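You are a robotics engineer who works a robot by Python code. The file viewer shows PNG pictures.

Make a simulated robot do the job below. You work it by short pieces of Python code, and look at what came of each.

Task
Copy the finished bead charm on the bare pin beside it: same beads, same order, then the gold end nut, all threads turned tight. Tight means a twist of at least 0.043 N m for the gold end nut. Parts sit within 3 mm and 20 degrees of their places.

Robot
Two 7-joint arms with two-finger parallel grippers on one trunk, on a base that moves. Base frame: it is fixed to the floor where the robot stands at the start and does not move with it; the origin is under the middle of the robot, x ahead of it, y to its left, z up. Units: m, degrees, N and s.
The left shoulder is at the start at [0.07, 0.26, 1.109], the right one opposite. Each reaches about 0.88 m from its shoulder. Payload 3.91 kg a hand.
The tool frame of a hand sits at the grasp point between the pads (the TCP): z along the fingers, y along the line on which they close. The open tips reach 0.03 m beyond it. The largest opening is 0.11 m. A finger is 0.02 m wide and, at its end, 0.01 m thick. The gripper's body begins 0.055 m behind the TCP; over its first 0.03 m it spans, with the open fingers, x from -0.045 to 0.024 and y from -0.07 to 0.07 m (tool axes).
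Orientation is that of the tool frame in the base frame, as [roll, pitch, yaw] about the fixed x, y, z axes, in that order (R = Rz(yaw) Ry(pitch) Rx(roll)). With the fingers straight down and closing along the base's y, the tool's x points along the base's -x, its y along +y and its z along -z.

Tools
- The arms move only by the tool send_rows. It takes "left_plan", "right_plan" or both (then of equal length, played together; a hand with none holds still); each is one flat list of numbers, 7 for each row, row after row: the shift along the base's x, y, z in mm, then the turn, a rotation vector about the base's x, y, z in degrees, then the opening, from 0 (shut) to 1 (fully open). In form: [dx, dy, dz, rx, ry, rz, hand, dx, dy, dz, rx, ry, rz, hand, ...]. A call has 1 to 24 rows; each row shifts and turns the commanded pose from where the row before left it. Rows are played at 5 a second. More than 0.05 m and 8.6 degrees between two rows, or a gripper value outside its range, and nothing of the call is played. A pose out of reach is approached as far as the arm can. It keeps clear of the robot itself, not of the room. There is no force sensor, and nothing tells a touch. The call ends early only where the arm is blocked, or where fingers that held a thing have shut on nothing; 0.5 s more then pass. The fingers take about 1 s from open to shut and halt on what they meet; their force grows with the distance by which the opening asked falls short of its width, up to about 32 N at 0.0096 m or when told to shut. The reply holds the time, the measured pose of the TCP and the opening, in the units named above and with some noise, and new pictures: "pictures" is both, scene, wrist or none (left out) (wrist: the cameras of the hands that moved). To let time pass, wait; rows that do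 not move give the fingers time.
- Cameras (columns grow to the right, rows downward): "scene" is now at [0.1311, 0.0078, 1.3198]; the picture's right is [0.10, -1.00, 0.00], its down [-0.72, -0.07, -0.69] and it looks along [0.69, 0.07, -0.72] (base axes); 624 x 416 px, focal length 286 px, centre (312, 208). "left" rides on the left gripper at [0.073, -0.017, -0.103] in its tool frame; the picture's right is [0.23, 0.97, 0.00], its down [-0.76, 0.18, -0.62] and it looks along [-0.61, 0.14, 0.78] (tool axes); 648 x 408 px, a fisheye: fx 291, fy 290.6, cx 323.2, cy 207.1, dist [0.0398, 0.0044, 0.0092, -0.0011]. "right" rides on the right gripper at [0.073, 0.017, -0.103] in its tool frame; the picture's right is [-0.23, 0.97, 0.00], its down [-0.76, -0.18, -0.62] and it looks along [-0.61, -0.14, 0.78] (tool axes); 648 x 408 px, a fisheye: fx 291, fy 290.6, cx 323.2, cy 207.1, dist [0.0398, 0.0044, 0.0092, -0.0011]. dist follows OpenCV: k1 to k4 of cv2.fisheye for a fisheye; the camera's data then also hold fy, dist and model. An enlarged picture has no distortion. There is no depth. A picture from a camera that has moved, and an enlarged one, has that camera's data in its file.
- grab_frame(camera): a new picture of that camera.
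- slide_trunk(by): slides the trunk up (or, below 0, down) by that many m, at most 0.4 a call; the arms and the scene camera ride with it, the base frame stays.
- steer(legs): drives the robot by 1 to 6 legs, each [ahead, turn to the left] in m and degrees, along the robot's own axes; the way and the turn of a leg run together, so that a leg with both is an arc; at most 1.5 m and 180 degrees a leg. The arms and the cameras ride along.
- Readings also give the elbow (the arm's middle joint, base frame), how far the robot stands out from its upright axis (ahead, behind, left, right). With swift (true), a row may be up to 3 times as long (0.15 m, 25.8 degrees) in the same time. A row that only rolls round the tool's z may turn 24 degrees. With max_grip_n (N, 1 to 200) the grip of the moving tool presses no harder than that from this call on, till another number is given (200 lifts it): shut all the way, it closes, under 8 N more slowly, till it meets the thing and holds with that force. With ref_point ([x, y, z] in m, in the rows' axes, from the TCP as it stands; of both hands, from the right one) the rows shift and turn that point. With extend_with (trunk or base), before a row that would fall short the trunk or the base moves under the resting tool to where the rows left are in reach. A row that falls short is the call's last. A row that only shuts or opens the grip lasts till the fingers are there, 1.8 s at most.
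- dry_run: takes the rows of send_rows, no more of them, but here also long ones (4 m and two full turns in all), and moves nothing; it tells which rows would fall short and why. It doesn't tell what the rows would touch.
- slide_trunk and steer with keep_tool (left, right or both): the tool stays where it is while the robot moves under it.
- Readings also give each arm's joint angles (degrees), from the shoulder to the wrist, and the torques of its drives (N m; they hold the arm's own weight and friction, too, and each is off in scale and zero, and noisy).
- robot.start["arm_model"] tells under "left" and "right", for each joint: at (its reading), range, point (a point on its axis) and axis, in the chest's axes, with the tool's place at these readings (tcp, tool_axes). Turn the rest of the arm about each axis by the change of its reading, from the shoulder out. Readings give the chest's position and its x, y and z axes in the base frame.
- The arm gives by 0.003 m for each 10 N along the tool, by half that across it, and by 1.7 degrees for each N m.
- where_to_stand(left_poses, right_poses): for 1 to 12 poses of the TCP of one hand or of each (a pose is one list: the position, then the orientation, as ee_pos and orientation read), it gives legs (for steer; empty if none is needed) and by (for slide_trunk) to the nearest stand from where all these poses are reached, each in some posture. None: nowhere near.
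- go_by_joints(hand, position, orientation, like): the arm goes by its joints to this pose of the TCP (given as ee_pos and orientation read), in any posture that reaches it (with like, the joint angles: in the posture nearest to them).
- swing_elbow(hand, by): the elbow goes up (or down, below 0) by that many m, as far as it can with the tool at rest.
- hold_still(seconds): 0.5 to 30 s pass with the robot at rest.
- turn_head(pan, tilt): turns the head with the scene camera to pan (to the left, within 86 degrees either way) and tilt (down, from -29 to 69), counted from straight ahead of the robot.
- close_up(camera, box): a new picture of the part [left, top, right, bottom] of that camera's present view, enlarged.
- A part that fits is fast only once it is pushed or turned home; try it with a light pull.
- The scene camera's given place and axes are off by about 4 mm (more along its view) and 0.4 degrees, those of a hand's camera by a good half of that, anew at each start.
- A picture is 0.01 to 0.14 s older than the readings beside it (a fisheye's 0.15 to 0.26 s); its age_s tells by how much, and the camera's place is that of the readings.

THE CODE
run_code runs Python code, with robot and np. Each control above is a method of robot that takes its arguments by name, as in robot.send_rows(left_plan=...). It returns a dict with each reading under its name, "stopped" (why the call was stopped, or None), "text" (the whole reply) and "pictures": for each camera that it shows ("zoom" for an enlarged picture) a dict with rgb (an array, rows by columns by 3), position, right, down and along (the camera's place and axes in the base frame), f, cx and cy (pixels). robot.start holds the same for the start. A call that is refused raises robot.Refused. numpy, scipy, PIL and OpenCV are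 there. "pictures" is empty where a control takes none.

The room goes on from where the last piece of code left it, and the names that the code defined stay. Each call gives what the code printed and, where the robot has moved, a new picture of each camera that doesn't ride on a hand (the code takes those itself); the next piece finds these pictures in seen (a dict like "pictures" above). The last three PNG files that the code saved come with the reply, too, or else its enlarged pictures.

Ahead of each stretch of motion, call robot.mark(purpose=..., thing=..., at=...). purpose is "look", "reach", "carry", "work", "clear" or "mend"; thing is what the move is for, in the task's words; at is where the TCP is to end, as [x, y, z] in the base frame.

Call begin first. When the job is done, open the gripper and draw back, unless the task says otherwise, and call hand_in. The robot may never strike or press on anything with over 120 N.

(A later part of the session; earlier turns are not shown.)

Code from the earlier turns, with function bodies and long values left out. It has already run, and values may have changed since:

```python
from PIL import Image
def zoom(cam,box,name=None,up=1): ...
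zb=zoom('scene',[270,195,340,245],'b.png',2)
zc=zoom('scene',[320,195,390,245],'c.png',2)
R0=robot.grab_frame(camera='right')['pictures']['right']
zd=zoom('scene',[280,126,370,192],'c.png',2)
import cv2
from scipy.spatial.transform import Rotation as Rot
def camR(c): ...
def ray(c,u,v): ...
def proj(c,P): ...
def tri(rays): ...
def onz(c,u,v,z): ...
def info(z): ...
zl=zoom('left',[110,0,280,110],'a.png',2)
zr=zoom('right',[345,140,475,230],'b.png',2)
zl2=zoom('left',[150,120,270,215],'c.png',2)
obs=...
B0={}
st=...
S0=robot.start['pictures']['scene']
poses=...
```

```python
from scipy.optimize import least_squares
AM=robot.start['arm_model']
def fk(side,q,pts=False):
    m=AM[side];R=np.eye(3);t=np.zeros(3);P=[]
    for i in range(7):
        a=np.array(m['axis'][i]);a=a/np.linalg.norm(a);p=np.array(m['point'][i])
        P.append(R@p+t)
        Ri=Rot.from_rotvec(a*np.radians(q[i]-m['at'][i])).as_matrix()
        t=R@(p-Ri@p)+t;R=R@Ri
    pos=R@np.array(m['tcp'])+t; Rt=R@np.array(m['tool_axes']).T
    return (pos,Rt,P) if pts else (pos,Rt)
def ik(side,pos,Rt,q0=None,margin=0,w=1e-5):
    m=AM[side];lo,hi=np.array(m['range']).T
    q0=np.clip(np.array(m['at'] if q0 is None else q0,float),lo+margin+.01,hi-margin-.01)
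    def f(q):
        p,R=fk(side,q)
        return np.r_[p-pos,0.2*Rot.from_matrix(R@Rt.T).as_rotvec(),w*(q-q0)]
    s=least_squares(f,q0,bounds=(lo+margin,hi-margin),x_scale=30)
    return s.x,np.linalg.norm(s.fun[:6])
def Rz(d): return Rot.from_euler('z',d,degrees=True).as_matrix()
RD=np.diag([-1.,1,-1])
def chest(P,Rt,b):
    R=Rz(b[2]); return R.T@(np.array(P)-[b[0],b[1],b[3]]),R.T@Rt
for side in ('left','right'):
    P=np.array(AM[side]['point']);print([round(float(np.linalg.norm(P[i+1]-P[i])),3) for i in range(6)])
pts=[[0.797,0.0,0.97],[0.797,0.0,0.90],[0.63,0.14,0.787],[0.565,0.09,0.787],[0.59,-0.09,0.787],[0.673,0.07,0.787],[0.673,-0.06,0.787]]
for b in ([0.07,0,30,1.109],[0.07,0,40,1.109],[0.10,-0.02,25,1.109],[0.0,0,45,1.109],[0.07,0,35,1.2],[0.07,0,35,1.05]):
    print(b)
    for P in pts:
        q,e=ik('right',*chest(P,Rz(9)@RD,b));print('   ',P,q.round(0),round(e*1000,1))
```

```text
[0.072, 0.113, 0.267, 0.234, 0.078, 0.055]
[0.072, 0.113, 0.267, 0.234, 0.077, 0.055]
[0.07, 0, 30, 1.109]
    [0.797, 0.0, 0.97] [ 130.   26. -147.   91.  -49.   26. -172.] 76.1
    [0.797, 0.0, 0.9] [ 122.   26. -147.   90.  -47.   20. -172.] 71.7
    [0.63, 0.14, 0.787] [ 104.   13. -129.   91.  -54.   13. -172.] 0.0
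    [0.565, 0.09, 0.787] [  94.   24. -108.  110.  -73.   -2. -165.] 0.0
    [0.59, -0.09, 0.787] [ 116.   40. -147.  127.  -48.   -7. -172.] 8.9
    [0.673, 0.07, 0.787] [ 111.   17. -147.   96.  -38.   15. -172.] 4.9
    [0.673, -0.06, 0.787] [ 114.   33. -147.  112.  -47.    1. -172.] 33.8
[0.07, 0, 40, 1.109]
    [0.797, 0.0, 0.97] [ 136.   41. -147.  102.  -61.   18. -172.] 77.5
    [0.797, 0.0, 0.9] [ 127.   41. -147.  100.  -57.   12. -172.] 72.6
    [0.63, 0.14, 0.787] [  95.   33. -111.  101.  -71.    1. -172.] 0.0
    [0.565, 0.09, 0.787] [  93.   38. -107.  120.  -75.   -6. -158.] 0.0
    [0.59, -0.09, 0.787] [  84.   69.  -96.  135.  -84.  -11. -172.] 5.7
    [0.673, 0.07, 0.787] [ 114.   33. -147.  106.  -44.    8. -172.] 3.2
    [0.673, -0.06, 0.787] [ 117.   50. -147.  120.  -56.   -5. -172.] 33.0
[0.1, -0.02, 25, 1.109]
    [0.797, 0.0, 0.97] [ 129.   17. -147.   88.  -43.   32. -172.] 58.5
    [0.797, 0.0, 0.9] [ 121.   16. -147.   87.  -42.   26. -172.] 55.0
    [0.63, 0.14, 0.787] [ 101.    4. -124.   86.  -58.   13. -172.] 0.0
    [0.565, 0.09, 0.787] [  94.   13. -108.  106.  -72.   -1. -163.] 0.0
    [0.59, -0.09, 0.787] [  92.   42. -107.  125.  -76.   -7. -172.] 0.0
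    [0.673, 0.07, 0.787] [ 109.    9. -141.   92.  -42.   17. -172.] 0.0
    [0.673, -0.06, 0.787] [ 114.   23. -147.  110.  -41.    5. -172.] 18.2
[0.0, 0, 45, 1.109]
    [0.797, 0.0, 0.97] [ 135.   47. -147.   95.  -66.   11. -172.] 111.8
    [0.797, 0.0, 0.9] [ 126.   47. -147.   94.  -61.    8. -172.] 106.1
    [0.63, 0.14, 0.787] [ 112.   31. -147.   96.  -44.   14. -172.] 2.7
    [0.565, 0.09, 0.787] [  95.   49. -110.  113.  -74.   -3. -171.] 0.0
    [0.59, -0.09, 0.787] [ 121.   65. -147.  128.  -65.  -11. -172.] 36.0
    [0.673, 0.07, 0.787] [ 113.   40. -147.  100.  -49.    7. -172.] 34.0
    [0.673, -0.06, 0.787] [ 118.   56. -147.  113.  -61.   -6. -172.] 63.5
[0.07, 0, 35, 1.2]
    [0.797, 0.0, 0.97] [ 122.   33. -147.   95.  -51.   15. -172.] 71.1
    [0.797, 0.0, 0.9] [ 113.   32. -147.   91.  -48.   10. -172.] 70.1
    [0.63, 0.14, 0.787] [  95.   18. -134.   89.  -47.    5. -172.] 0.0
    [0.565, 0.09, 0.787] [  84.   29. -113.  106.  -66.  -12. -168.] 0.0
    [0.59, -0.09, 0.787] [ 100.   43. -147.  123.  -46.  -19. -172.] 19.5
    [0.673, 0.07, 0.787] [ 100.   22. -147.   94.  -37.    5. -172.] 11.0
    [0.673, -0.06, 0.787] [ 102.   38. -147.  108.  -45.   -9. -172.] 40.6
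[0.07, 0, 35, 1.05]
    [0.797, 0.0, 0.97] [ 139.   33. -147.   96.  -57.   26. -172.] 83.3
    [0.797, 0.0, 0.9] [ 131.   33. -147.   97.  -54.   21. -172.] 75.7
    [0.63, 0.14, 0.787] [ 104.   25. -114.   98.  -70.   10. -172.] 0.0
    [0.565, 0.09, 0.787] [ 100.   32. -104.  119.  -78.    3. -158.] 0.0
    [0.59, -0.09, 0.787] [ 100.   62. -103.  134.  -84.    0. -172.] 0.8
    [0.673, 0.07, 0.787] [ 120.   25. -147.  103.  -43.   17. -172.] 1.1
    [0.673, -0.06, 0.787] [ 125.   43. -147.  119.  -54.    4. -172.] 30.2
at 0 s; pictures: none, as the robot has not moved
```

```python
RF=np.diag([1.,-1,-1])
print('right wall',onz(S0,497,390,0),onz(S0,470,335,0),onz(S0,440,272,0))
for u in (150,250,324,400,500,580): print(onz(R0,u,1,0.0),onz(R0,u,1,0.25))
for side,bs in (('right',([0.07,0.02,30,1.109],[0.06,0.02,40,1.109],[0.10,-0.05,30,1.109],[0.07,0.02,35,1.2])),('left',([0.10,-0.02,-20,1.109],[0.09,-0.024,-30,1.109],[0.12,-0.1,-15,1.109],[0.09,-0.024,-30,1.2]))):
  for b in bs:
    print(side,b)
    for P in pts:
        q0=np.array([100,30,-90,90,-70,20,0.])
        q,e=ik(side,*chest(P,Rz(5)@RF,b),q0=q0);print('   ',P,q.round(0),round(e*1000,1))
```

```text
right wall [ 0.4661 -0.6983  0.    ] [ 0.6751 -0.6521  0.    ] [ 0.993  -0.5868  0.    ]
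[ 0.0386 -0.7516  0.    ] [ 0.0924 -0.6155  0.25  ]
[ 0.1948 -0.3633  0.    ] [ 0.2156 -0.3092  0.25  ]
[ 0.27   -0.0982  0.    ] [ 0.275  -0.1001  0.25  ]
[0.3207 0.1807 0.    ] [0.3149 0.1199 0.25  ]
[0.3515 0.6015 0.    ] [0.3392 0.4518 0.25  ]
[0.3463 1.0325 0.    ] [0.3352 0.7917 0.25  ]
right [0.07, 0.02, 30, 1.109]
    [0.797, 0.0, 0.97] [ 115.   31. -120.   65.  -84.   26.  -35.] 0.0
    [0.797, 0.0, 0.9] [ 106.   34. -114.   67.  -81.   18.  -33.] 0.0
    [0.63, 0.14, 0.787] [  92.   22. -105.   91.  -75.    1.    4.] 0.0
    [0.565, 0.09, 0.787] [  91.   28. -103.  112.  -78.   -4.   19.] 0.0
    [0.59, -0.09, 0.787] [  91.   57. -104.  127.  -79.   -8.    4.] 0.0
    [0.673, 0.07, 0.787] [  92.   32. -106.   92.  -75.    1.   -5.] 0.0
    [0.673, -0.06, 0.787] [  92.   52. -106.  106.  -76.   -2.  -11.] 0.0
right [0.06, 0.02, 40, 1.109]
    [0.797, 0.0, 0.97] [ 122.   47. -126.   77.  -84.   23.  -31.] 0.0
    [0.797, 0.0, 0.9] [ 109.   51. -114.   78.  -84.   13.  -30.] 0.0
    [0.63, 0.14, 0.787] [  91.   37. -104.  101.  -77.   -2.    9.] 0.0
    [0.565, 0.09, 0.787] [  91.   42. -104.  121.  -78.   -7.   24.] 0.0
    [0.59, -0.09, 0.787] [  89.   73. -104.  133.  -79.  -10.    3.] 0.0
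    [0.673, 0.07, 0.787] [  92.   48. -105.  102.  -76.   -2.   -1.] 0.0
    [0.673, -0.06, 0.787] [  91.   68. -104.  113.  -78.   -4.  -11.] 0.0
right [0.1, -0.05, 30, 1.109]
    [0.797, 0.0, 0.97] [ 113.   24. -117.   66.  -84.   26.  -27.] 0.0
    [0.797, 0.0, 0.9] [ 105.   27. -112.   68.  -81.   18.  -25.] 0.0
    [0.63, 0.14, 0.787] [  92.   11. -105.   83.  -75.    3.    7.] 0.0
    [0.565, 0.09, 0.787] [  91.   16. -103.  105.  -78.   -3.   23.] 0.0
    [0.59, -0.09, 0.787] [  90.   44. -104.  128.  -79.   -8.   17.] 0.0
    [0.673, 0.07, 0.787] [  92.   22. -106.   88.  -75.    2.    1.] 0.0
    [0.673, -0.06, 0.787] [  92.   42. -105.  107.  -76.   -3.   -0.] 0.0
right [0.07, 0.02, 35, 1.2]
    [0.797, 0.0, 0.97] [ 104.   44. -111.   74.  -82.   13.  -30.] 0.0
    [0.797, 0.0, 0.9] [  97.   43. -113.   73.  -74.   10.  -30.] 0.0
    [0.63, 0.14, 0.787] [  82.   27. -108.   89.  -68.   -7.    2.] 0.0
    [0.565, 0.09, 0.787] [  80.   33. -107.  109.  -71.  -15.   15.] 0.0
    [0.59, -0.09, 0.787] [  78.   62. -109.  121.  -66.  -20.   -4.] 0.0
    [0.673, 0.07, 0.787] [  83.   37. -109.   91.  -67.   -6.   -7.] 0.0
    [0.673, -0.06, 0.787] [  82.   57. -110.  103.  -65.  -10.  -15.] 0.0
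left [0.1, -0.02, -20, 1.109]
    [0.797, 0.0, 0.97] [ 112.   16. -117.   58.  -84.   29.  -27.] 0.0
    [0.797, 0.0, 0.9] [ 105.   19. -114.   61.  -80.   22.  -24.] 0.0
    [0.63, 0.14, 0.787] [  91.   50. -105.  117.  -77.   -5.    1.] 0.0
    [0.565, 0.09, 0.787] [  90.   42. -104.  129.  -79.   -9.   21.] 0.0
    [0.59, -0.09, 0.787] [  91.   15. -103.  101.  -77.   -2.   21.] 0.0
    [0.673, 0.07, 0.787] [  92.   38. -105.  103.  -76.   -2.   -1.] 0.0
    [0.673, -0.06, 0.787] [  92.   19. -105.   88.  -75.    2.    4.] 0.0
left [0.09, -0.024, -30, 1.109]
    [0.797, 0.0, 0.97] [ 116.   34. -118.   73.  -84.   24.  -20.] 0.0
    [0.797, 0.0, 0.9] [ 105.   37. -109.   74.  -84.   14.  -19.] 0.0
    [0.63, 0.14, 0.787] [  91.   66. -104.  124.  -79.   -7.    2.] 0.0
    [0.565, 0.09, 0.787] [  90.   56. -105.  137.  -79.  -11.   24.] 0.0
    [0.59, -0.09, 0.787] [  90.   29. -103.  112.  -78.   -4.   28.] 0.0
    [0.673, 0.07, 0.787] [  91.   54. -105.  111.  -77.   -4.    2.] 0.0
    [0.673, -0.06, 0.787] [  91.   35. -104.   99.  -76.   -1.    9.] 0.0
left [0.12, -0.1, -15, 1.109]
    [0.797, 0.0, 0.97] [ 113.   22. -115.   67.  -84.   26.  -28.] 0.0
    [0.797, 0.0, 0.9] [ 105.   24. -112.   69.  -80.   18.  -26.] 0.0
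    [0.63, 0.14, 0.787] [  91.   56. -105.  118.  -78.   -6.   -8.] 0.0
    [0.565, 0.09, 0.787] [  90.   48. -105.  132.  -79.  -10.   13.] 0.0
    [0.59, -0.09, 0.787] [  91.   20. -103.  112.  -78.   -4.   22.] 0.0
    [0.673, 0.07, 0.787] [  92.   43. -105.  107.  -76.   -3.   -7.] 0.0
    [0.673, -0.06, 0.787] [  92.   24. -105.   97.  -76.   -0.    3.] 0.0
left [0.09, -0.024, -30, 1.2]
    [0.797, 0.0, 0.97] [ 103.   37. -109.   74.  -82.   13.  -19.] 0.0
    [0.797, 0.0, 0.9] [  96.   37. -111.   73.  -75.    9.  -18.] 0.0
    [0.63, 0.14, 0.787] [  79.   63. -109.  115.  -65.  -16.   -6.] 0.0
    [0.565, 0.09, 0.787] [  77.   54. -109.  126.  -69.  -23.   13.] 0.0
    [0.59, -0.09, 0.787] [  80.   27. -107.  103.  -71.  -13.   20.] 0.0
    [0.673, 0.07, 0.787] [  81.   51. -108.  103.  -66.  -11.   -5.] 0.0
    [0.673, -0.06, 0.787] [  82.   32. -108.   91.  -68.   -7.    3.] 0.0
at 0 s; pictures: none, as the robot has not moved
```

```python
def sim_stand(d,th):
    R=d/np.radians(th); b=[R*np.sin(np.radians(th)),R*(1-np.cos(np.radians(th))),th,0]
    cur=np.array(robot.start['right_ee_pos']);rows=[]
    seq=[[0.62,0.0,0.98],[0.671,0.009,0.787],[0.70,0.0,0.96],[0.797,0,0.97],[0.797,0,0.88],[0.797,0,0.97],[0.63,0.14,0.9],[0.63,0.14,0.787],[0.565,0.09,0.787],[0.59,-0.09,0.787],[0.7,0,0.97],[0.797,0,0.97]]
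    for i,P in enumerate(seq):
        p,_=chest(P,np.eye(3),b)
        if i==0:
            for k in range(3): rows+=list((p-cur)*1000/3)+[0,0,(-175-th)/3,0.4]
        else: rows+=list((p-cur)*1000)+[0,0,0,0.4]
        cur=p
    rows+=[0,0,0,0,0,90,0.4, 0,0,0,0,0,-120,0.4, 0,0,0,0,0,-120,0.4]
    r=robot.dry_run(right_plan=[float(x) for x in rows]);print(d,th,b,r['text'])
sim_stand(0.05,36);sim_stand(0.03,36);sim_stand(0.001,36);sim_stand(0.001,30)
```

```text
0.05 36 [np.float64(0.04677446418943196), np.float64(0.015197944695887184), 36, 0] every row is in reach
0.03 36 [np.float64(0.02806467851365917), np.float64(0.00911876681753231), 36, 0] every row is in reach
0.001 36 [np.float64(0.0009354892837886391), np.float64(0.0003039588939177437), 36, 0] every row is in reach
0.001 30 [np.float64(0.000954929658551372), np.float64(0.0002558726308373678), 30, 0] right hand would fall short: row 6, 8, 14, 15, 16, 17 (row 6: joint 3 at its end (1 is at the shoulder); short by 0.011 m and 0.0 degrees; another posture of the arm reaches the last pose; with extend_with the robot looks for a place from which the rows are in reach)
at 0 s; pictures: scene
```

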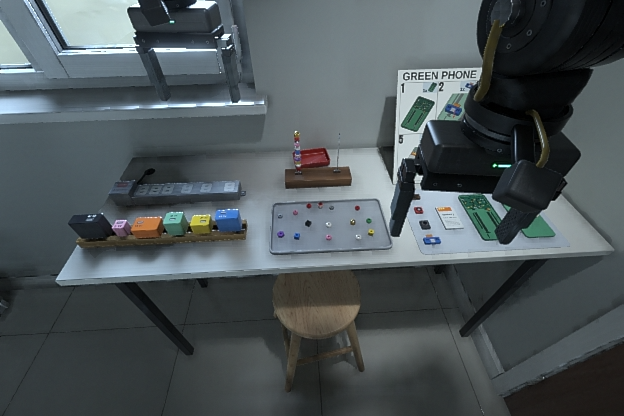

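```python
def avgzoom(cam,box,n=4):
    zs=[zoom(cam,box) for _ in range(n)]
    z=dict(zs[0]); z['rgb']=np.mean([q['rgb'].astype(float) for q in zs],0).round().astype(np.uint8)
    for k in ('position','right','down','along'): z[k]=np.mean([q[k] for q in zs],0)
    return z
def crop(z,c,h,s,name=None):
    u,v=int(round(c[0])),int(round(c[1]))
    hw,hh=(h,h) if np.isscalar(h) else h
    im=Image.fromarray(z['rgb']).crop((u-hw,v-hh,u+hw,v+hh)).resize((2*hw*s,2*hh*s),Image.BICUBIC)
    if name: im.save(name)
    return im,(u-hw,v-hh)
zt=avgzoom('scene',[330,126,354,142]);Image.fromarray(zt['rgb']).save('a.png');info(zt)
zm=avgzoom('scene',[279,128,315,152]);Image.fromarray(zm['rgb']).resize((1248,832),Image.BICUBIC).save('b.png');info(zm)
zm2=avgzoom('left',[190,170,230,210]);Image.fromarray(zm2['rgb']).save('c.png');info(zm2)
```

```text
{'position': array([0.1311, 0.0078, 1.3198]), 'right': array([ 0.0961, -0.9954,  0.    ]), 'down': array([-0.7176, -0.0693, -0.693 ]), 'along': array([ 0.6898,  0.0666, -0.7209]), 'f': 4572.2, 'cx': -168.0, 'cy': 1392.0, 'age_s': 0.024}
{'position': array([0.1311, 0.0078, 1.3198]), 'right': array([ 0.0961, -0.9954,  0.    ]), 'down': array([-0.7176, -0.0693, -0.693 ]), 'along': array([ 0.6898,  0.0666, -0.7209]), 'f': 4572.2, 'cx': 552.0, 'cy': 1296.0, 'age_s': 0.024}
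{'position': array([0.5132, 0.2211, 1.2283]), 'right': array([-0.2277,  0.9738, -0.0003]), 'down': array([0.7616, 0.1782, 0.6231]), 'along': array([ 0.6068,  0.1417, -0.7822]), 'f': 2417.3, 'cx': 1315.3, 'cy': 476.1, 'age_s': 0.258}
at 0 s; pictures: a.png, b.png, c.png
```

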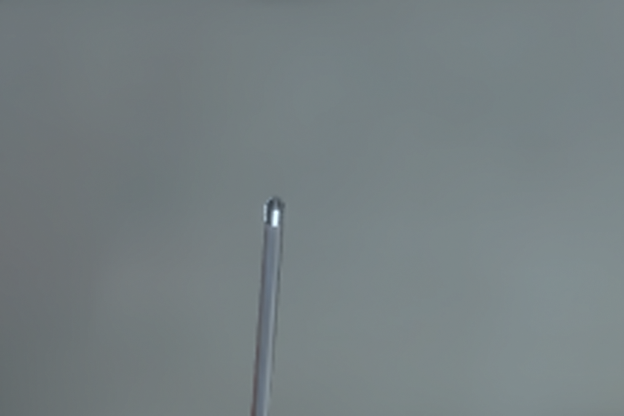

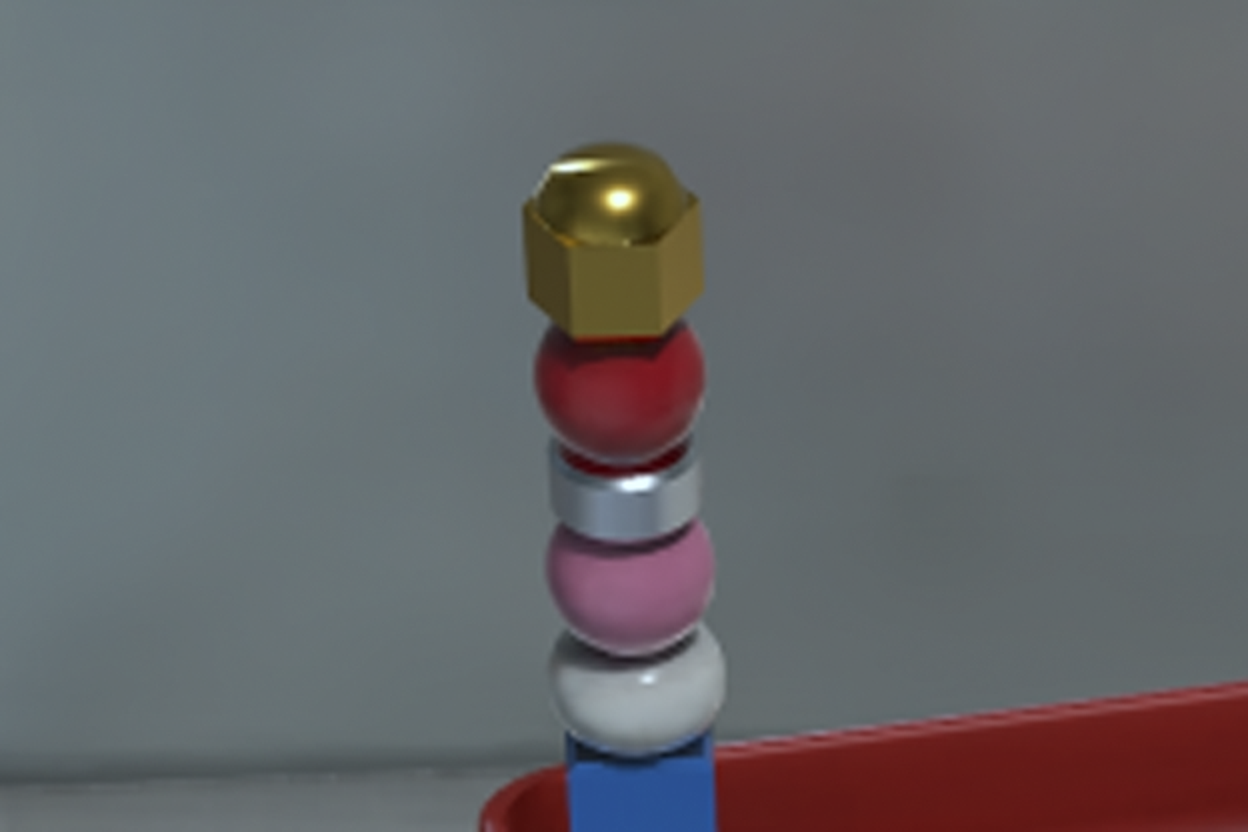

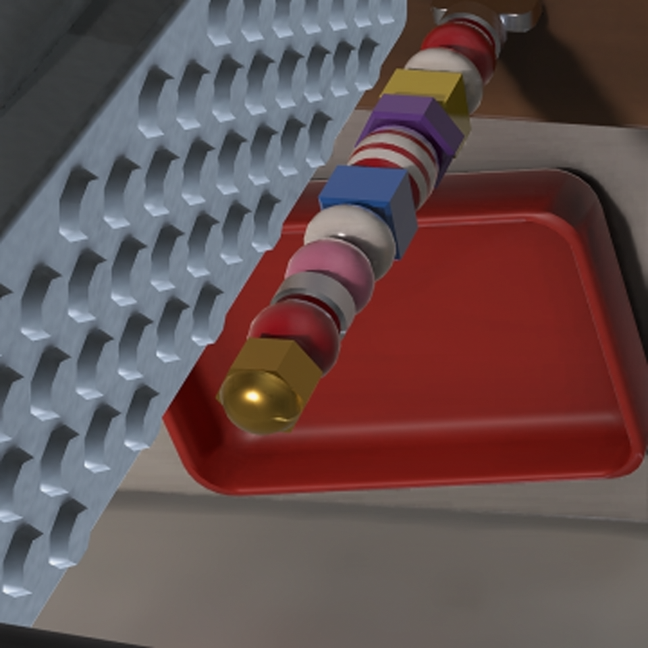

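```python
robot.mark(purpose='reach',thing='bead tray and bare pin',at=[0.416,0.129,1.08])
r=robot.steer(legs=[[0.05,36.0]]);print(r['text'])
r=robot.turn_head(pan=-36.0,tilt=44.0);print(r['text']);info(r['pictures']['scene'])
last=r
```

```text
clock: 2.2
left_ee_pos: [0.3858, 0.5495, 1.1236]
left_orientation: [179.9, 0.0, -144.4]
left_finger_gap: 0.1101
left_joint angles: [134.7, 13.0, -130.5, 68.9, -83.7, 49.7, 132.5]
left_joint torques: [30.68, 1.19, 4.2, -6.03, -0.14, 0.11, 0.08]
left_elbow: [0.1455, 0.4817, 1.361]
right_ee_pos: [0.4178, 0.1262, 1.0808]
right_orientation: [179.9, 0.0, -144.5]
right_finger_gap: 0.11
right_joint angles: [127.1, 21.8, -83.6, 126.8, -83.6, 39.5, -160.8]
right_joint torques: [14.24, -0.8, 5.82, -3.22, 0.22, 0.14, -0.26]
right_elbow: [0.5526, -0.0841, 1.3288]
trunk travel left (down, up): [-0.619, 0.321]
robot x, y, heading: [0.0461, 0.019, 35.5]
stands out: [0.64, 0.284, 0.405, 0.438]
chest position: [0.0486, 0.0151, 1.1087]
chest axes: [[0.8141, 0.5807, 0.0], [-0.5807, 0.8141, 0.0007], [0.0004, -0.0006, 1.0]]
head pan, tilt: [5.5, 46.1]
clock: 3.7
left_ee_pos: [0.3858, 0.5499, 1.1233]
left_orientation: [179.9, 0.0, -144.4]
left_finger_gap: 0.1101
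left_joint angles: [134.8, 13.0, -130.5, 68.9, -83.7, 49.7, 132.5]
left_joint torques: [30.33, 1.42, 4.42, -6.23, -0.12, 0.17, 0.03]
left_elbow: [0.1464, 0.4814, 1.3591]
right_ee_pos: [0.4176, 0.1267, 1.0808]
right_orientation: [180.0, 0.0, -144.5]
right_finger_gap: 0.11
right_joint angles: [127.1, 21.8, -83.6, 126.7, -83.6, 39.5, -160.8]
right_joint torques: [15.08, -0.41, 5.81, -3.28, 0.21, 0.17, -0.33]
right_elbow: [0.5526, -0.0841, 1.3288]
trunk travel left (down, up): [-0.619, 0.321]
robot x, y, heading: [0.0461, 0.0189, 35.5]
stands out: [0.641, 0.284, 0.406, 0.437]
chest position: [0.0475, 0.0147, 1.1079]
chest axes: [[0.8145, 0.5802, -0.0002], [-0.5802, 0.8145, 0.0], [0.0002, 0.0001, 1.0]]
head pan, tilt: [-36.1, 44.0]
{'position': array([0.171 , 0.0431, 1.3228]), 'right': array([-0.0106, -0.9999,  0.0001]), 'down': array([-0.6952,  0.0073, -0.7188]), 'along': array([ 0.7188, -0.0077, -0.6952]), 'f': 285.8, 'cx': 312.0, 'cy': 208.0, 'age_s': 0.035}
at 4 s; pictures: scene
```

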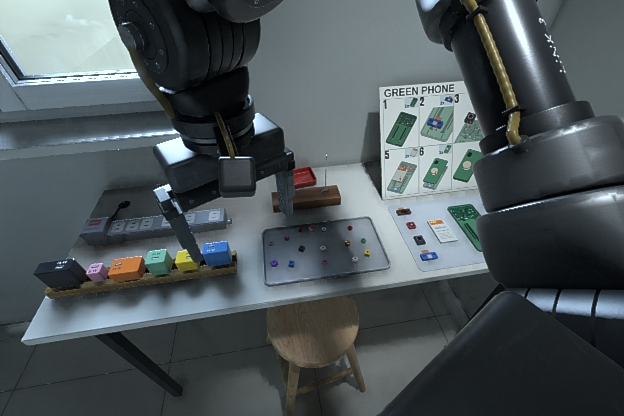

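```python
R1=robot.grab_frame(camera='right');print(R1['text']);print(R1.keys());R1=R1['pictures']['right'];info(R1)
Image.fromarray(R1['rgb']).resize((1296,816),Image.LANCZOS).save('a.png')
def bright(z,g=0.5): return Image.fromarray((255*(z['rgb']/255.)**g).astype(np.uint8))
f1a=avgzoom('right',[190,150,250,210]);info(f1a)
f1b=avgzoom('right',[410,110,470,170]);info(f1b)
im=Image.new('RGB',(1296,648));im.paste(bright(f1a),(0,0));im.paste(bright(f1b),(648,0));im.save('b.png')
for i in range(4): info(robot.grab_frame(camera='right')['pictures']['right'])
```

```text
taken
dict_keys(['stopped', 'text', 'taken', 'pictures'])
{'position': array([0.3485, 0.0963, 1.183 ]), 'right': array([-0.38  ,  0.925 ,  0.0009]), 'down': array([0.7238, 0.2968, 0.6229]), 'along': array([ 0.576 ,  0.2373, -0.7823]), 'f': 291.0, 'cx': 323.2, 'cy': 207.1, 'fy': 290.6, 'dist': array([ 0.0398,  0.0044,  0.0092, -0.0011]), 'model': 'fisheye', 'age_s': 0.2}
{'position': array([0.3485, 0.0963, 1.183 ]), 'right': array([-0.38  ,  0.925 ,  0.0009]), 'down': array([0.7238, 0.2968, 0.6229]), 'along': array([ 0.576 ,  0.2373, -0.7823]), 'f': 2417.3, 'cx': 1230.5, 'cy': 566.8, 'age_s': 0.2}
{'position': array([0.3485, 0.0963, 1.183 ]), 'right': array([-0.38  ,  0.925 ,  0.0009]), 'down': array([0.7238, 0.2968, 0.6229]), 'along': array([ 0.576 ,  0.2373, -0.7823]), 'f': 2417.3, 'cx': -731.9, 'cy': 935.7, 'age_s': 0.2}
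{'position': array([0.3485, 0.0963, 1.183 ]), 'right': array([-0.38  ,  0.925 ,  0.0009]), 'down': array([0.7238, 0.2968, 0.6229]), 'along': array([ 0.576 ,  0.2373, -0.7823]), 'f': 291.0, 'cx': 323.2, 'cy': 207.1, 'fy': 290.6, 'dist': array([ 0.0398,  0.0044,  0.0092, -0.0011]), 'model': 'fisheye', 'age_s': 0.2}
{'position': array([0.3485, 0.0963, 1.183 ]), 'right': array([-0.38  ,  0.925 ,  0.0009]), 'down': array([0.7238, 0.2968, 0.6229]), 'along': array([ 0.576 ,  0.2373, -0.7823]), 'f': 291.0, 'cx': 323.2, 'cy': 207.1, 'fy': 290.6, 'dist': array([ 0.0398,  0.0044,  0.0092, -0.0011]), 'model': 'fisheye', 'age_s': 0.2}
{'position': array([0.3485, 0.0963, 1.183 ]), 'right': array([-0.38  ,  0.925 ,  0.0009]), 'down': array([0.7238, 0.2968, 0.6229]), 'along': array([ 0.576 ,  0.2373, -0.7823]), 'f': 291.0, 'cx': 323.2, 'cy': 207.1, 'fy': 290.6, 'dist': array([ 0.0398,  0.0044,  0.0092, -0.0011]), 'model': 'fisheye', 'age_s': 0.2}
{'position': array([0.3485, 0.0963, 1.183 ]), 'right': array([-0.38  ,  0.925 ,  0.0009]), 'down': array([0.7238, 0.2968, 0.6229]), 'along': array([ 0.576 ,  0.2373, -0.7823]), 'f': 291.0, 'cx': 323.2, 'cy': 207.1, 'fy': 290.6, 'dist': array([ 0.0398,  0.0044,  0.0092, -0.0011]), 'model': 'fisheye', 'age_s': 0.2}
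at 4 s; pictures: a.png, b.png
```

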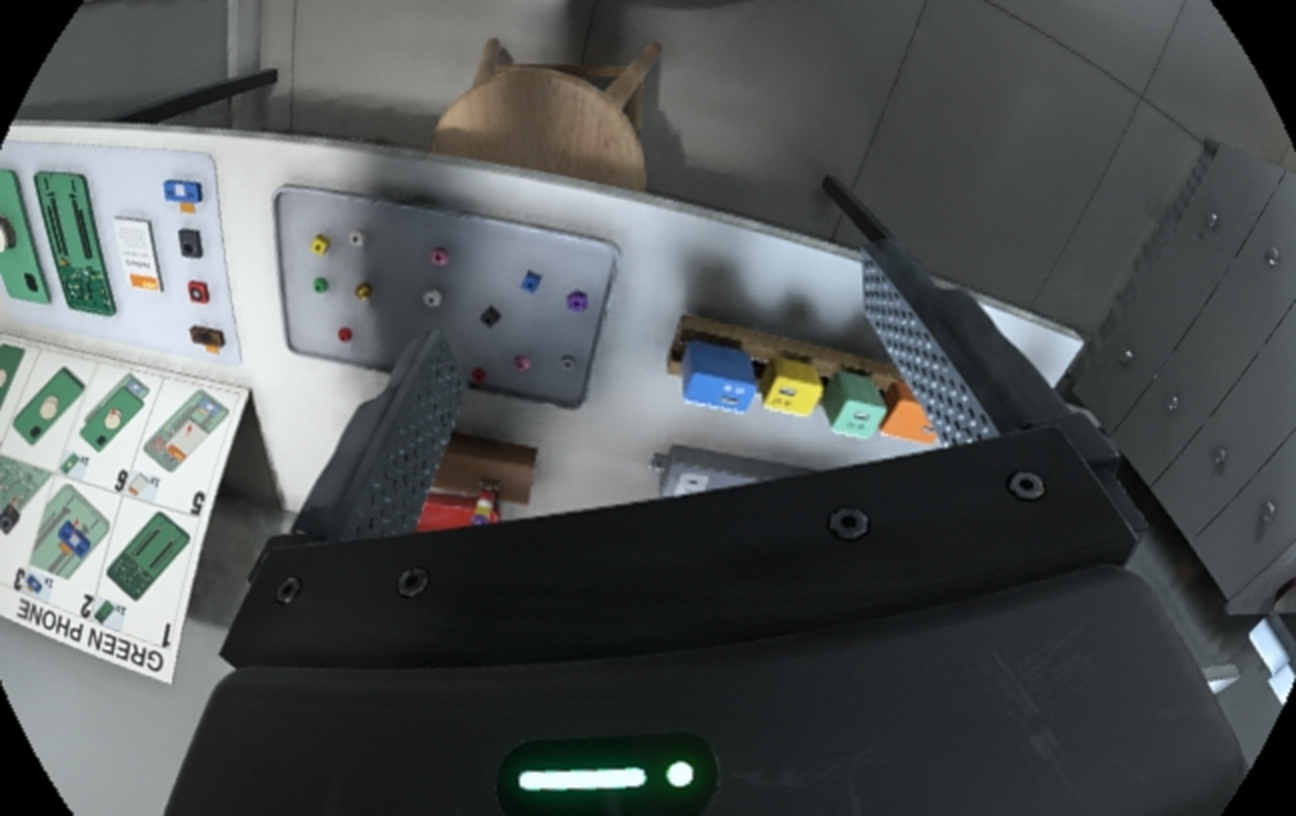

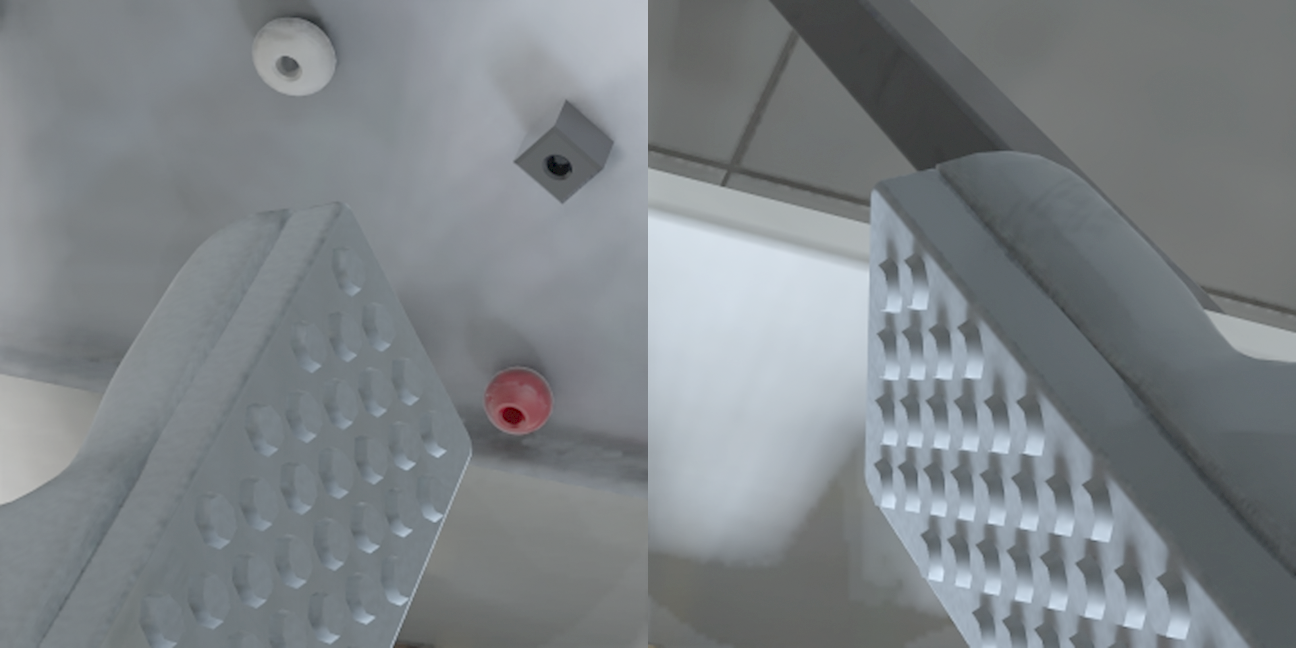

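```python
from scipy import ndimage as ndi
from PIL import ImageDraw
def full(cam): return robot.grab_frame(camera=cam)['pictures'][cam]
def zoom_at(cam,P,half=30,F=None,n=1):
    F=F or full(cam); u,v=proj(F,P);H,W=F['rgb'].shape[:2]
    if not(3<u<W-3 and 3<v<H-3): return None
    return avgzoom(cam,[max(0,u-half),max(0,v-half),min(W,u+half),min(H,v+half)],n)
def projN(c,P):
    q=(np.atleast_2d(P)-c['position'])@camR(c)
    return np.c_[c['cx']+c['f']*q[:,0]/q[:,2],c['cy']+c['f']*q[:,1]/q[:,2]]
def circ(P,r,n=72,a0=0,a1=360):
    t=np.radians(np.linspace(a0,a1,n,endpoint=False));return np.array(P)+r*np.c_[np.cos(t),np.sin(t),0*t]
def samp(img,uv):
    return np.stack([ndi.map_coordinates(img[...,k],[uv[...,1]-.5,uv[...,0]-.5],order=1,mode='nearest') for k in range(img.shape[2])],-1)
def fit_outline(z,uv,search=20,scales=(0.9,0.95,1,1.05,1.1),mask=None,sig=1.0,dark=False):
    """shift and scale a closed outline so that it lies on edges"""
    img=ndi.gaussian_filter(np.sqrt(z['rgb'].astype(float)),(sig,sig,0))
    c=uv.mean(0);d=uv-c;t=np.roll(d,-1,0)-np.roll(d,1,0);n=np.c_[t[:,1],-t[:,0]];n/=np.linalg.norm(n,axis=1)[:,None]
    if (n*d).sum()<0:n=-n
    if mask is not None: d=d[mask];n=n[mask]
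    def sc(off,s):
        p=c+off[:,None,:]+s*d[None]
        g=samp(img,p+n*1.0)-samp(img,p-n*1.0)
        if dark:
            g=g.sum(-1);return (np.sign(g)*np.sqrt(np.abs(g))).mean(-1)
        return np.sqrt(np.linalg.norm(g,axis=-1)).mean(-1)
    g=np.arange(-search,search+.1,1.0);off=np.stack(np.meshgrid(g,g),-1).reshape(-1,2)
    best=max(((v.max(),s,off[v.argmax()]) for s in scales for v in [sc(off,s)]),key=lambda a:a[0])
    from scipy.optimize import minimize
    rr=np.linalg.norm(d,axis=1).mean()
    x0=np.r_[best[2],best[1]*rr]
    free=len(scales)>1
    o=minimize(lambda x:-sc(x[None,:2],x[2]/rr if free else scales[0])[0],x0,method='Nelder-Mead',options=dict(initial_simplex=np.vstack([x0,x0+0.7*np.eye(3)]),xatol=.02,fatol=1e-6))
    s=o.x[2]/rr if free else scales[0]
    return dict(off=o.x[:2],s=s,score=-o.fun,uv=c+o.x[:2]+s*(uv-c),c=c+o.x[:2])
def tile(z,c,h,size,curves=(),label='',g=0.7):
    u,v=int(round(c[0])),int(round(c[1]));s=size/(2*h)
    im=bright(z,g).crop((u-h,v-h,u+h,v+h)).resize((size,size),Image.BICUBIC);D=ImageDraw.Draw(im)
    for k,cv in enumerate(curves):
        for p in (np.atleast_2d(cv)-[u-h,v-h])*s: D.ellipse([p[0]-1,p[1]-1,p[0]+.5,p[1]+.5],fill=['lime','yellow','cyan','magenta'][k%4])
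    D.text((3,3),label,fill='yellow');return im
def montage(ts,name,cols=5):
    w,h=ts[0].size;rows=-(-len(ts)//cols);im=Image.new('RGB',(w*min(cols,len(ts)),h*rows))
    for i,t in enumerate(ts): im.paste(t,(w*(i%cols),h*(i//cols)))
    im.save(name)
VIEWS={}
def survey(key,cam,Bs,name,search=22,h=60,corr=lambda z:z):
    F=full(cam);out={};ts=[]
    for k,P in Bs.items():
        z=zoom_at(cam,P,half=26 if cam=='scene' else 34,F=F)
        if z is None: continue
        uv=projN(corr(z),circ(P,0.00225,48))
        f=fit_outline(z,uv,search,dark=not k.startswith('silver'))
        out[k]=(z,f);ts.append(tile(z,f['c'],h,256,[f['uv'][::3]],f"{k} {f['off'].round(1)} s{f['s']:.2f} {f['score']:.2f}"))
    VIEWS[key]=dict(cam=cam,F=F,obs=out);montage(ts,name)
survey('R1','right',B0,'a.png',search=36,h=70);survey('S1','scene',B0,'b.png',h=40)
survey('L1','left',B0,'c.png',search=40,h=80)
```

```text
at 4 s; pictures: a.png, b.png, c.png
```

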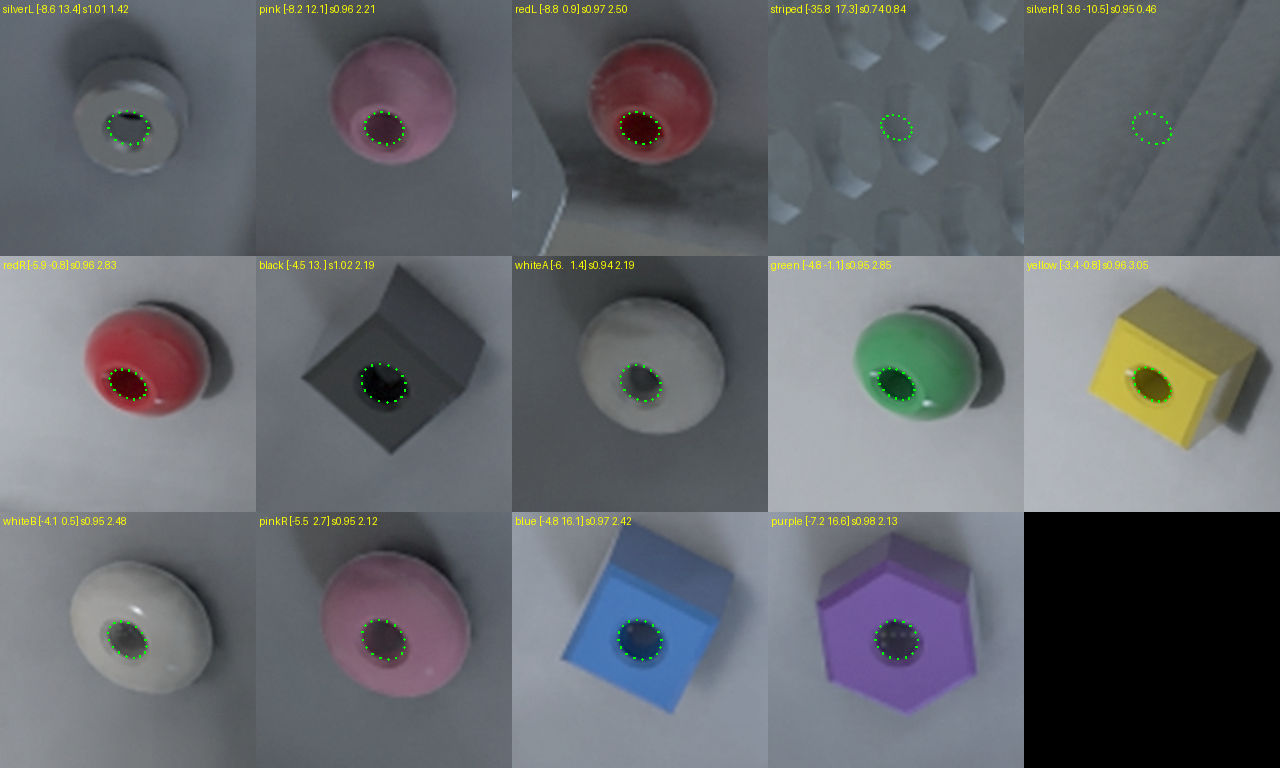

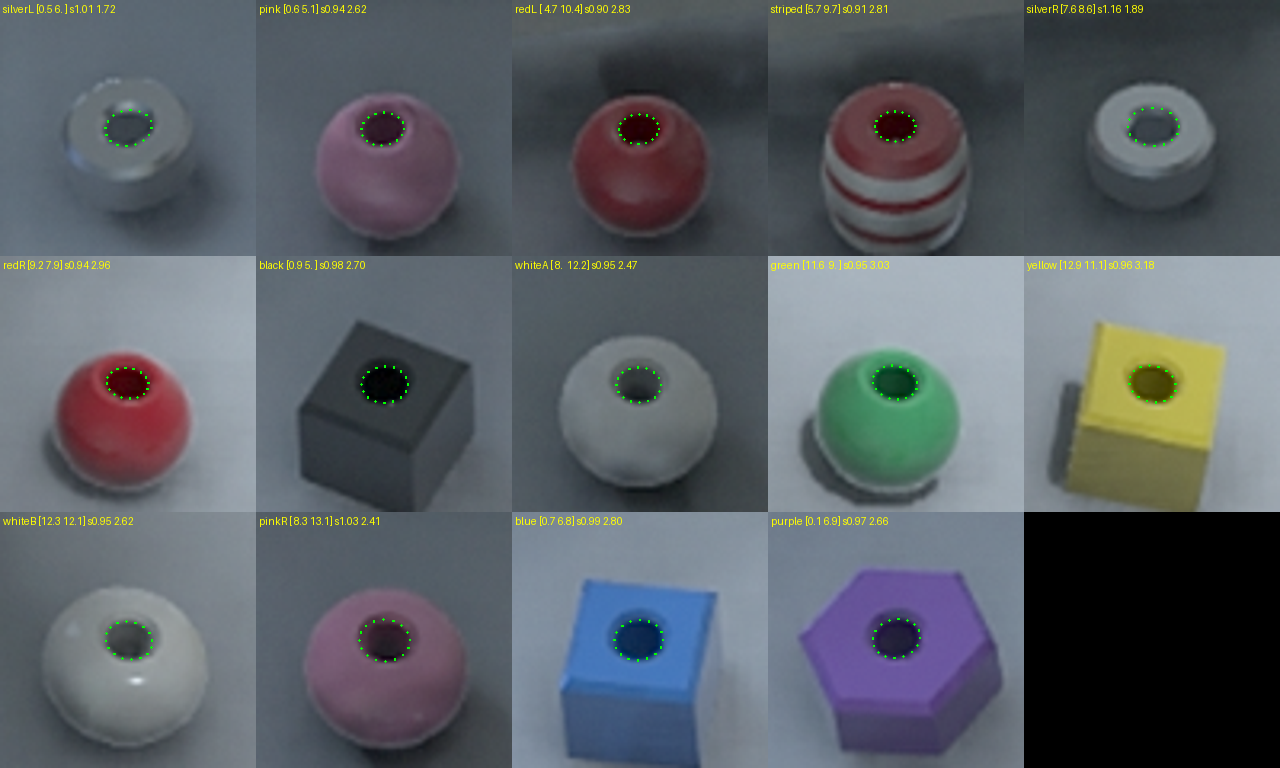

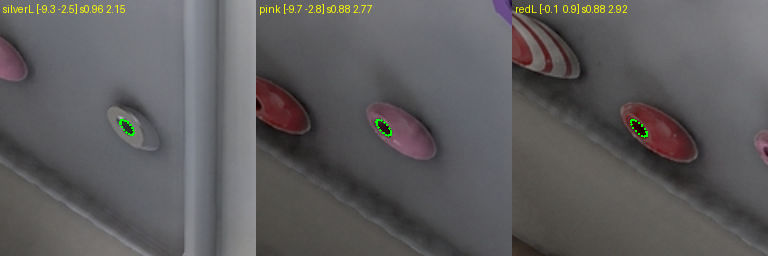

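```python
def pose(r,side='right'): return np.array(r[side+'_ee_pos']),Rot.from_euler('xyz',r[side+'_orientation'],degrees=True).as_matrix()
zh=avgzoom('scene',[140,100,320,270]);info(zh)
p1,Rr1=pose(last);p0,Rr0=pose(robot.start)
C=np.array([0.073,0.017,-0.103]);cr=np.array([-0.2277,0.9737,0]);cd=np.array([-0.7616,-0.1782,-0.6231]);ca=np.array([-0.6068,-0.1417,0.7822])
box=np.array([C+a*cr*0.021+b*cd*0.021-c*ca for a in(-1,1) for b in(-1,1) for c in(0.0,0.025)])
im=bright(zh).resize((1248,832),Image.BICUBIC);D=ImageDraw.Draw(im)
for i,q in enumerate(projN(zh,box@Rr1.T+p1)*2): D.ellipse([q[0]-2,q[1]-2,q[0]+2,q[1]+2],fill='red' if i%2 else 'lime')
im.save('a.png')
im=bright(S0).crop((380,100,600,260)).resize((1100,800),Image.BICUBIC);D=ImageDraw.Draw(im)
for i,q in enumerate((projN(S0,box@Rr0.T+p0)-[380,100])*5): D.ellipse([q[0]-2,q[1]-2,q[0]+2,q[1]+2],fill='red' if i%2 else 'lime')
im.save('b.png');print(box)
```

```text
{'position': array([0.171 , 0.0431, 1.3228]), 'right': array([-0.0106, -0.9999,  0.0001]), 'down': array([-0.6952,  0.0073, -0.7188]), 'along': array([ 0.7188, -0.0077, -0.6952]), 'f': 699.3, 'cx': 512.7, 'cy': 264.3, 'age_s': 0.035}
[[ 0.0938  0.0003 -0.0899]
 [ 0.1089  0.0038 -0.1095]
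 [ 0.0618 -0.0072 -0.1161]
 [ 0.077  -0.0036 -0.1356]
 [ 0.0842  0.0412 -0.0899]
 [ 0.0994  0.0447 -0.1095]
 [ 0.0522  0.0337 -0.1161]
 [ 0.0674  0.0372 -0.1356]]
at 4 s; pictures: a.png, b.png
```

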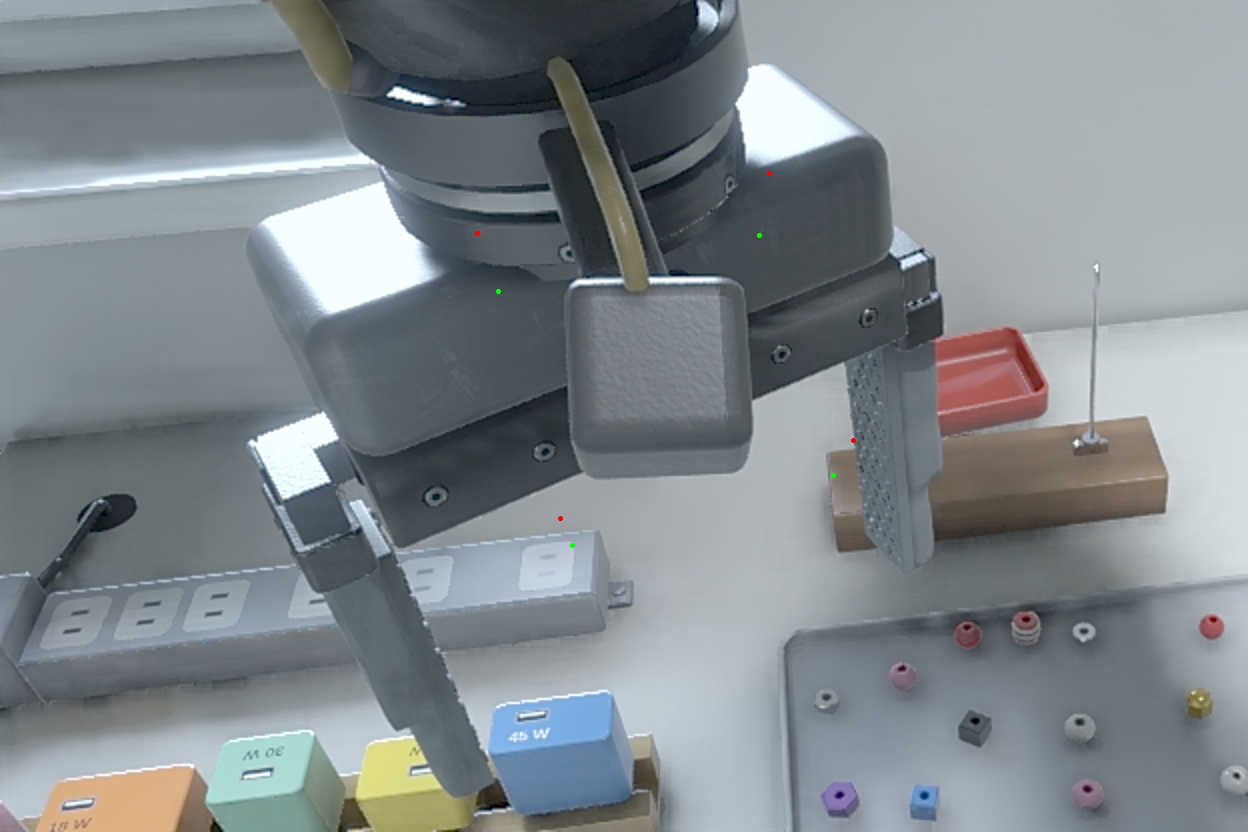

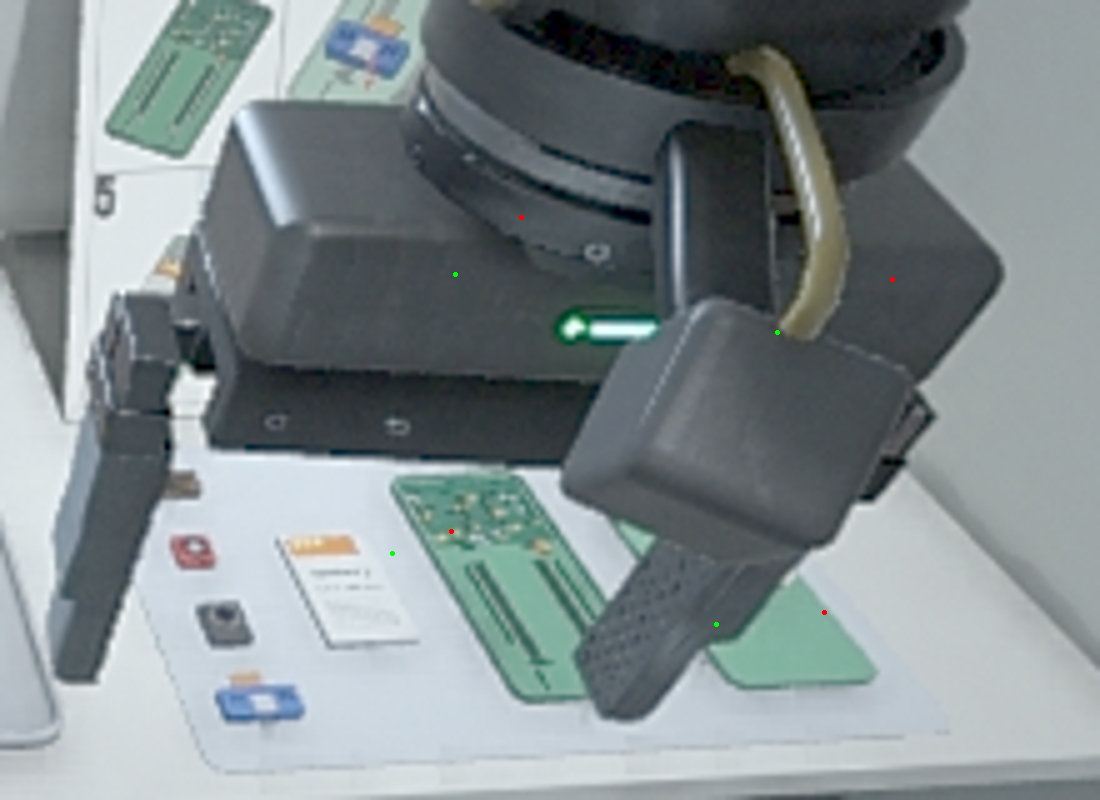

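```python
def to_tool(o_d,p,R): return R.T@(o_d[0]-p),R.T@o_d[1]
print('housing back',tri([to_tool(ray(zh,657/2,362/2),p1,Rr1),to_tool(ray(S0,380+785/5,100+420/5),p0,Rr0)]))
CMD=dict(p=np.array([0.4177,0.1265,1.0806]),yaw=215.5,g=0.11)
LOG=[]
def play(P,Y,G,dry=False,quiet=False,**kw):
    """absolute rows -> relative plan"""
    global last
    rows=[];p=CMD['p'].copy();y=CMD['yaw']
    for Pi,Yi,Gi in zip(P,Y,G):
        rows+=list((np.array(Pi)-p)*1000)+[0,0,Yi-y,min(1,max(0,Gi/0.11))];p=np.array(Pi,float);y=Yi
    rows=[round(float(x),4) for x in rows]
    if dry:
        t=robot.dry_run(right_plan=rows)['text'];print(len(P),'rows:',t);return t
    r=robot.send_rows(right_plan=rows,**kw);last=r
    CMD.update(p=p,yaw=y,g=G[-1]);LOG.append((dict(CMD),{k:v for k,v in r.items() if k not in('pictures','text')}))
    if not quiet or r['stopped']: show(r)
    if r['stopped']: raise RuntimeError(r['text'])
    return r
def show(r):
    print('t',r['clock'],'pos',r['right_ee_pos'],'err mm',((np.array(r['right_ee_pos'])-CMD['p'])*1000).round(1),'ori',r['right_orientation'],'gap',r['right_finger_gap'],'q',r['right_joint angles'],'chest z',r['chest position'][2],'stopped',r['stopped'])
def ease(n,a=0.25,b=0.35):
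    t=(np.arange(n)+.5)/n;v=np.minimum(1,np.minimum(t/a if a else 1,(1-t)/b if b else 1));s=np.cumsum(v);return s/s[-1]
n=24;s=ease(n);tgt=np.array([0.655,0.015,0.93])
P=[CMD['p']+(tgt-CMD['p'])*np.array([k,k,k**1.6]) for k in s]
w=np.r_[5,[8.5]*22,5.];Y=CMD['yaw']-np.cumsum(w)
G=np.interp(np.arange(n),[0,10],[0.10,0.02])
if 'every row' in play(P,Y,G,dry=True):
    robot.mark(purpose='reach',thing='first silver bead',at=[0.671,0.009,0.788])
    play(P,Y,G)
    survey('R2','right',B0,'a.png',search=40,h=100)
    Image.fromarray(VIEWS['R2']['F']['rgb']).resize((1296,816),Image.LANCZOS).save('b.png')
```

```text
housing back (array([ 0.1208,  0.0338, -0.1462]), [np.float64(1.4), np.float64(1.4)])
24 rows: every row is in reach
t 9.0 pos [0.6537, 0.0133, 0.9305] err mm [-1.3 -1.7  0.5] ori [-180.0, 0.2, 18.4] gap 0.0196 q [121.8, 45.4, -122.7, 109.4, -74.2, 17.7, -12.9] chest z 1.1084 stopped None
at 9 s; pictures: scene, a.png, b.png
```

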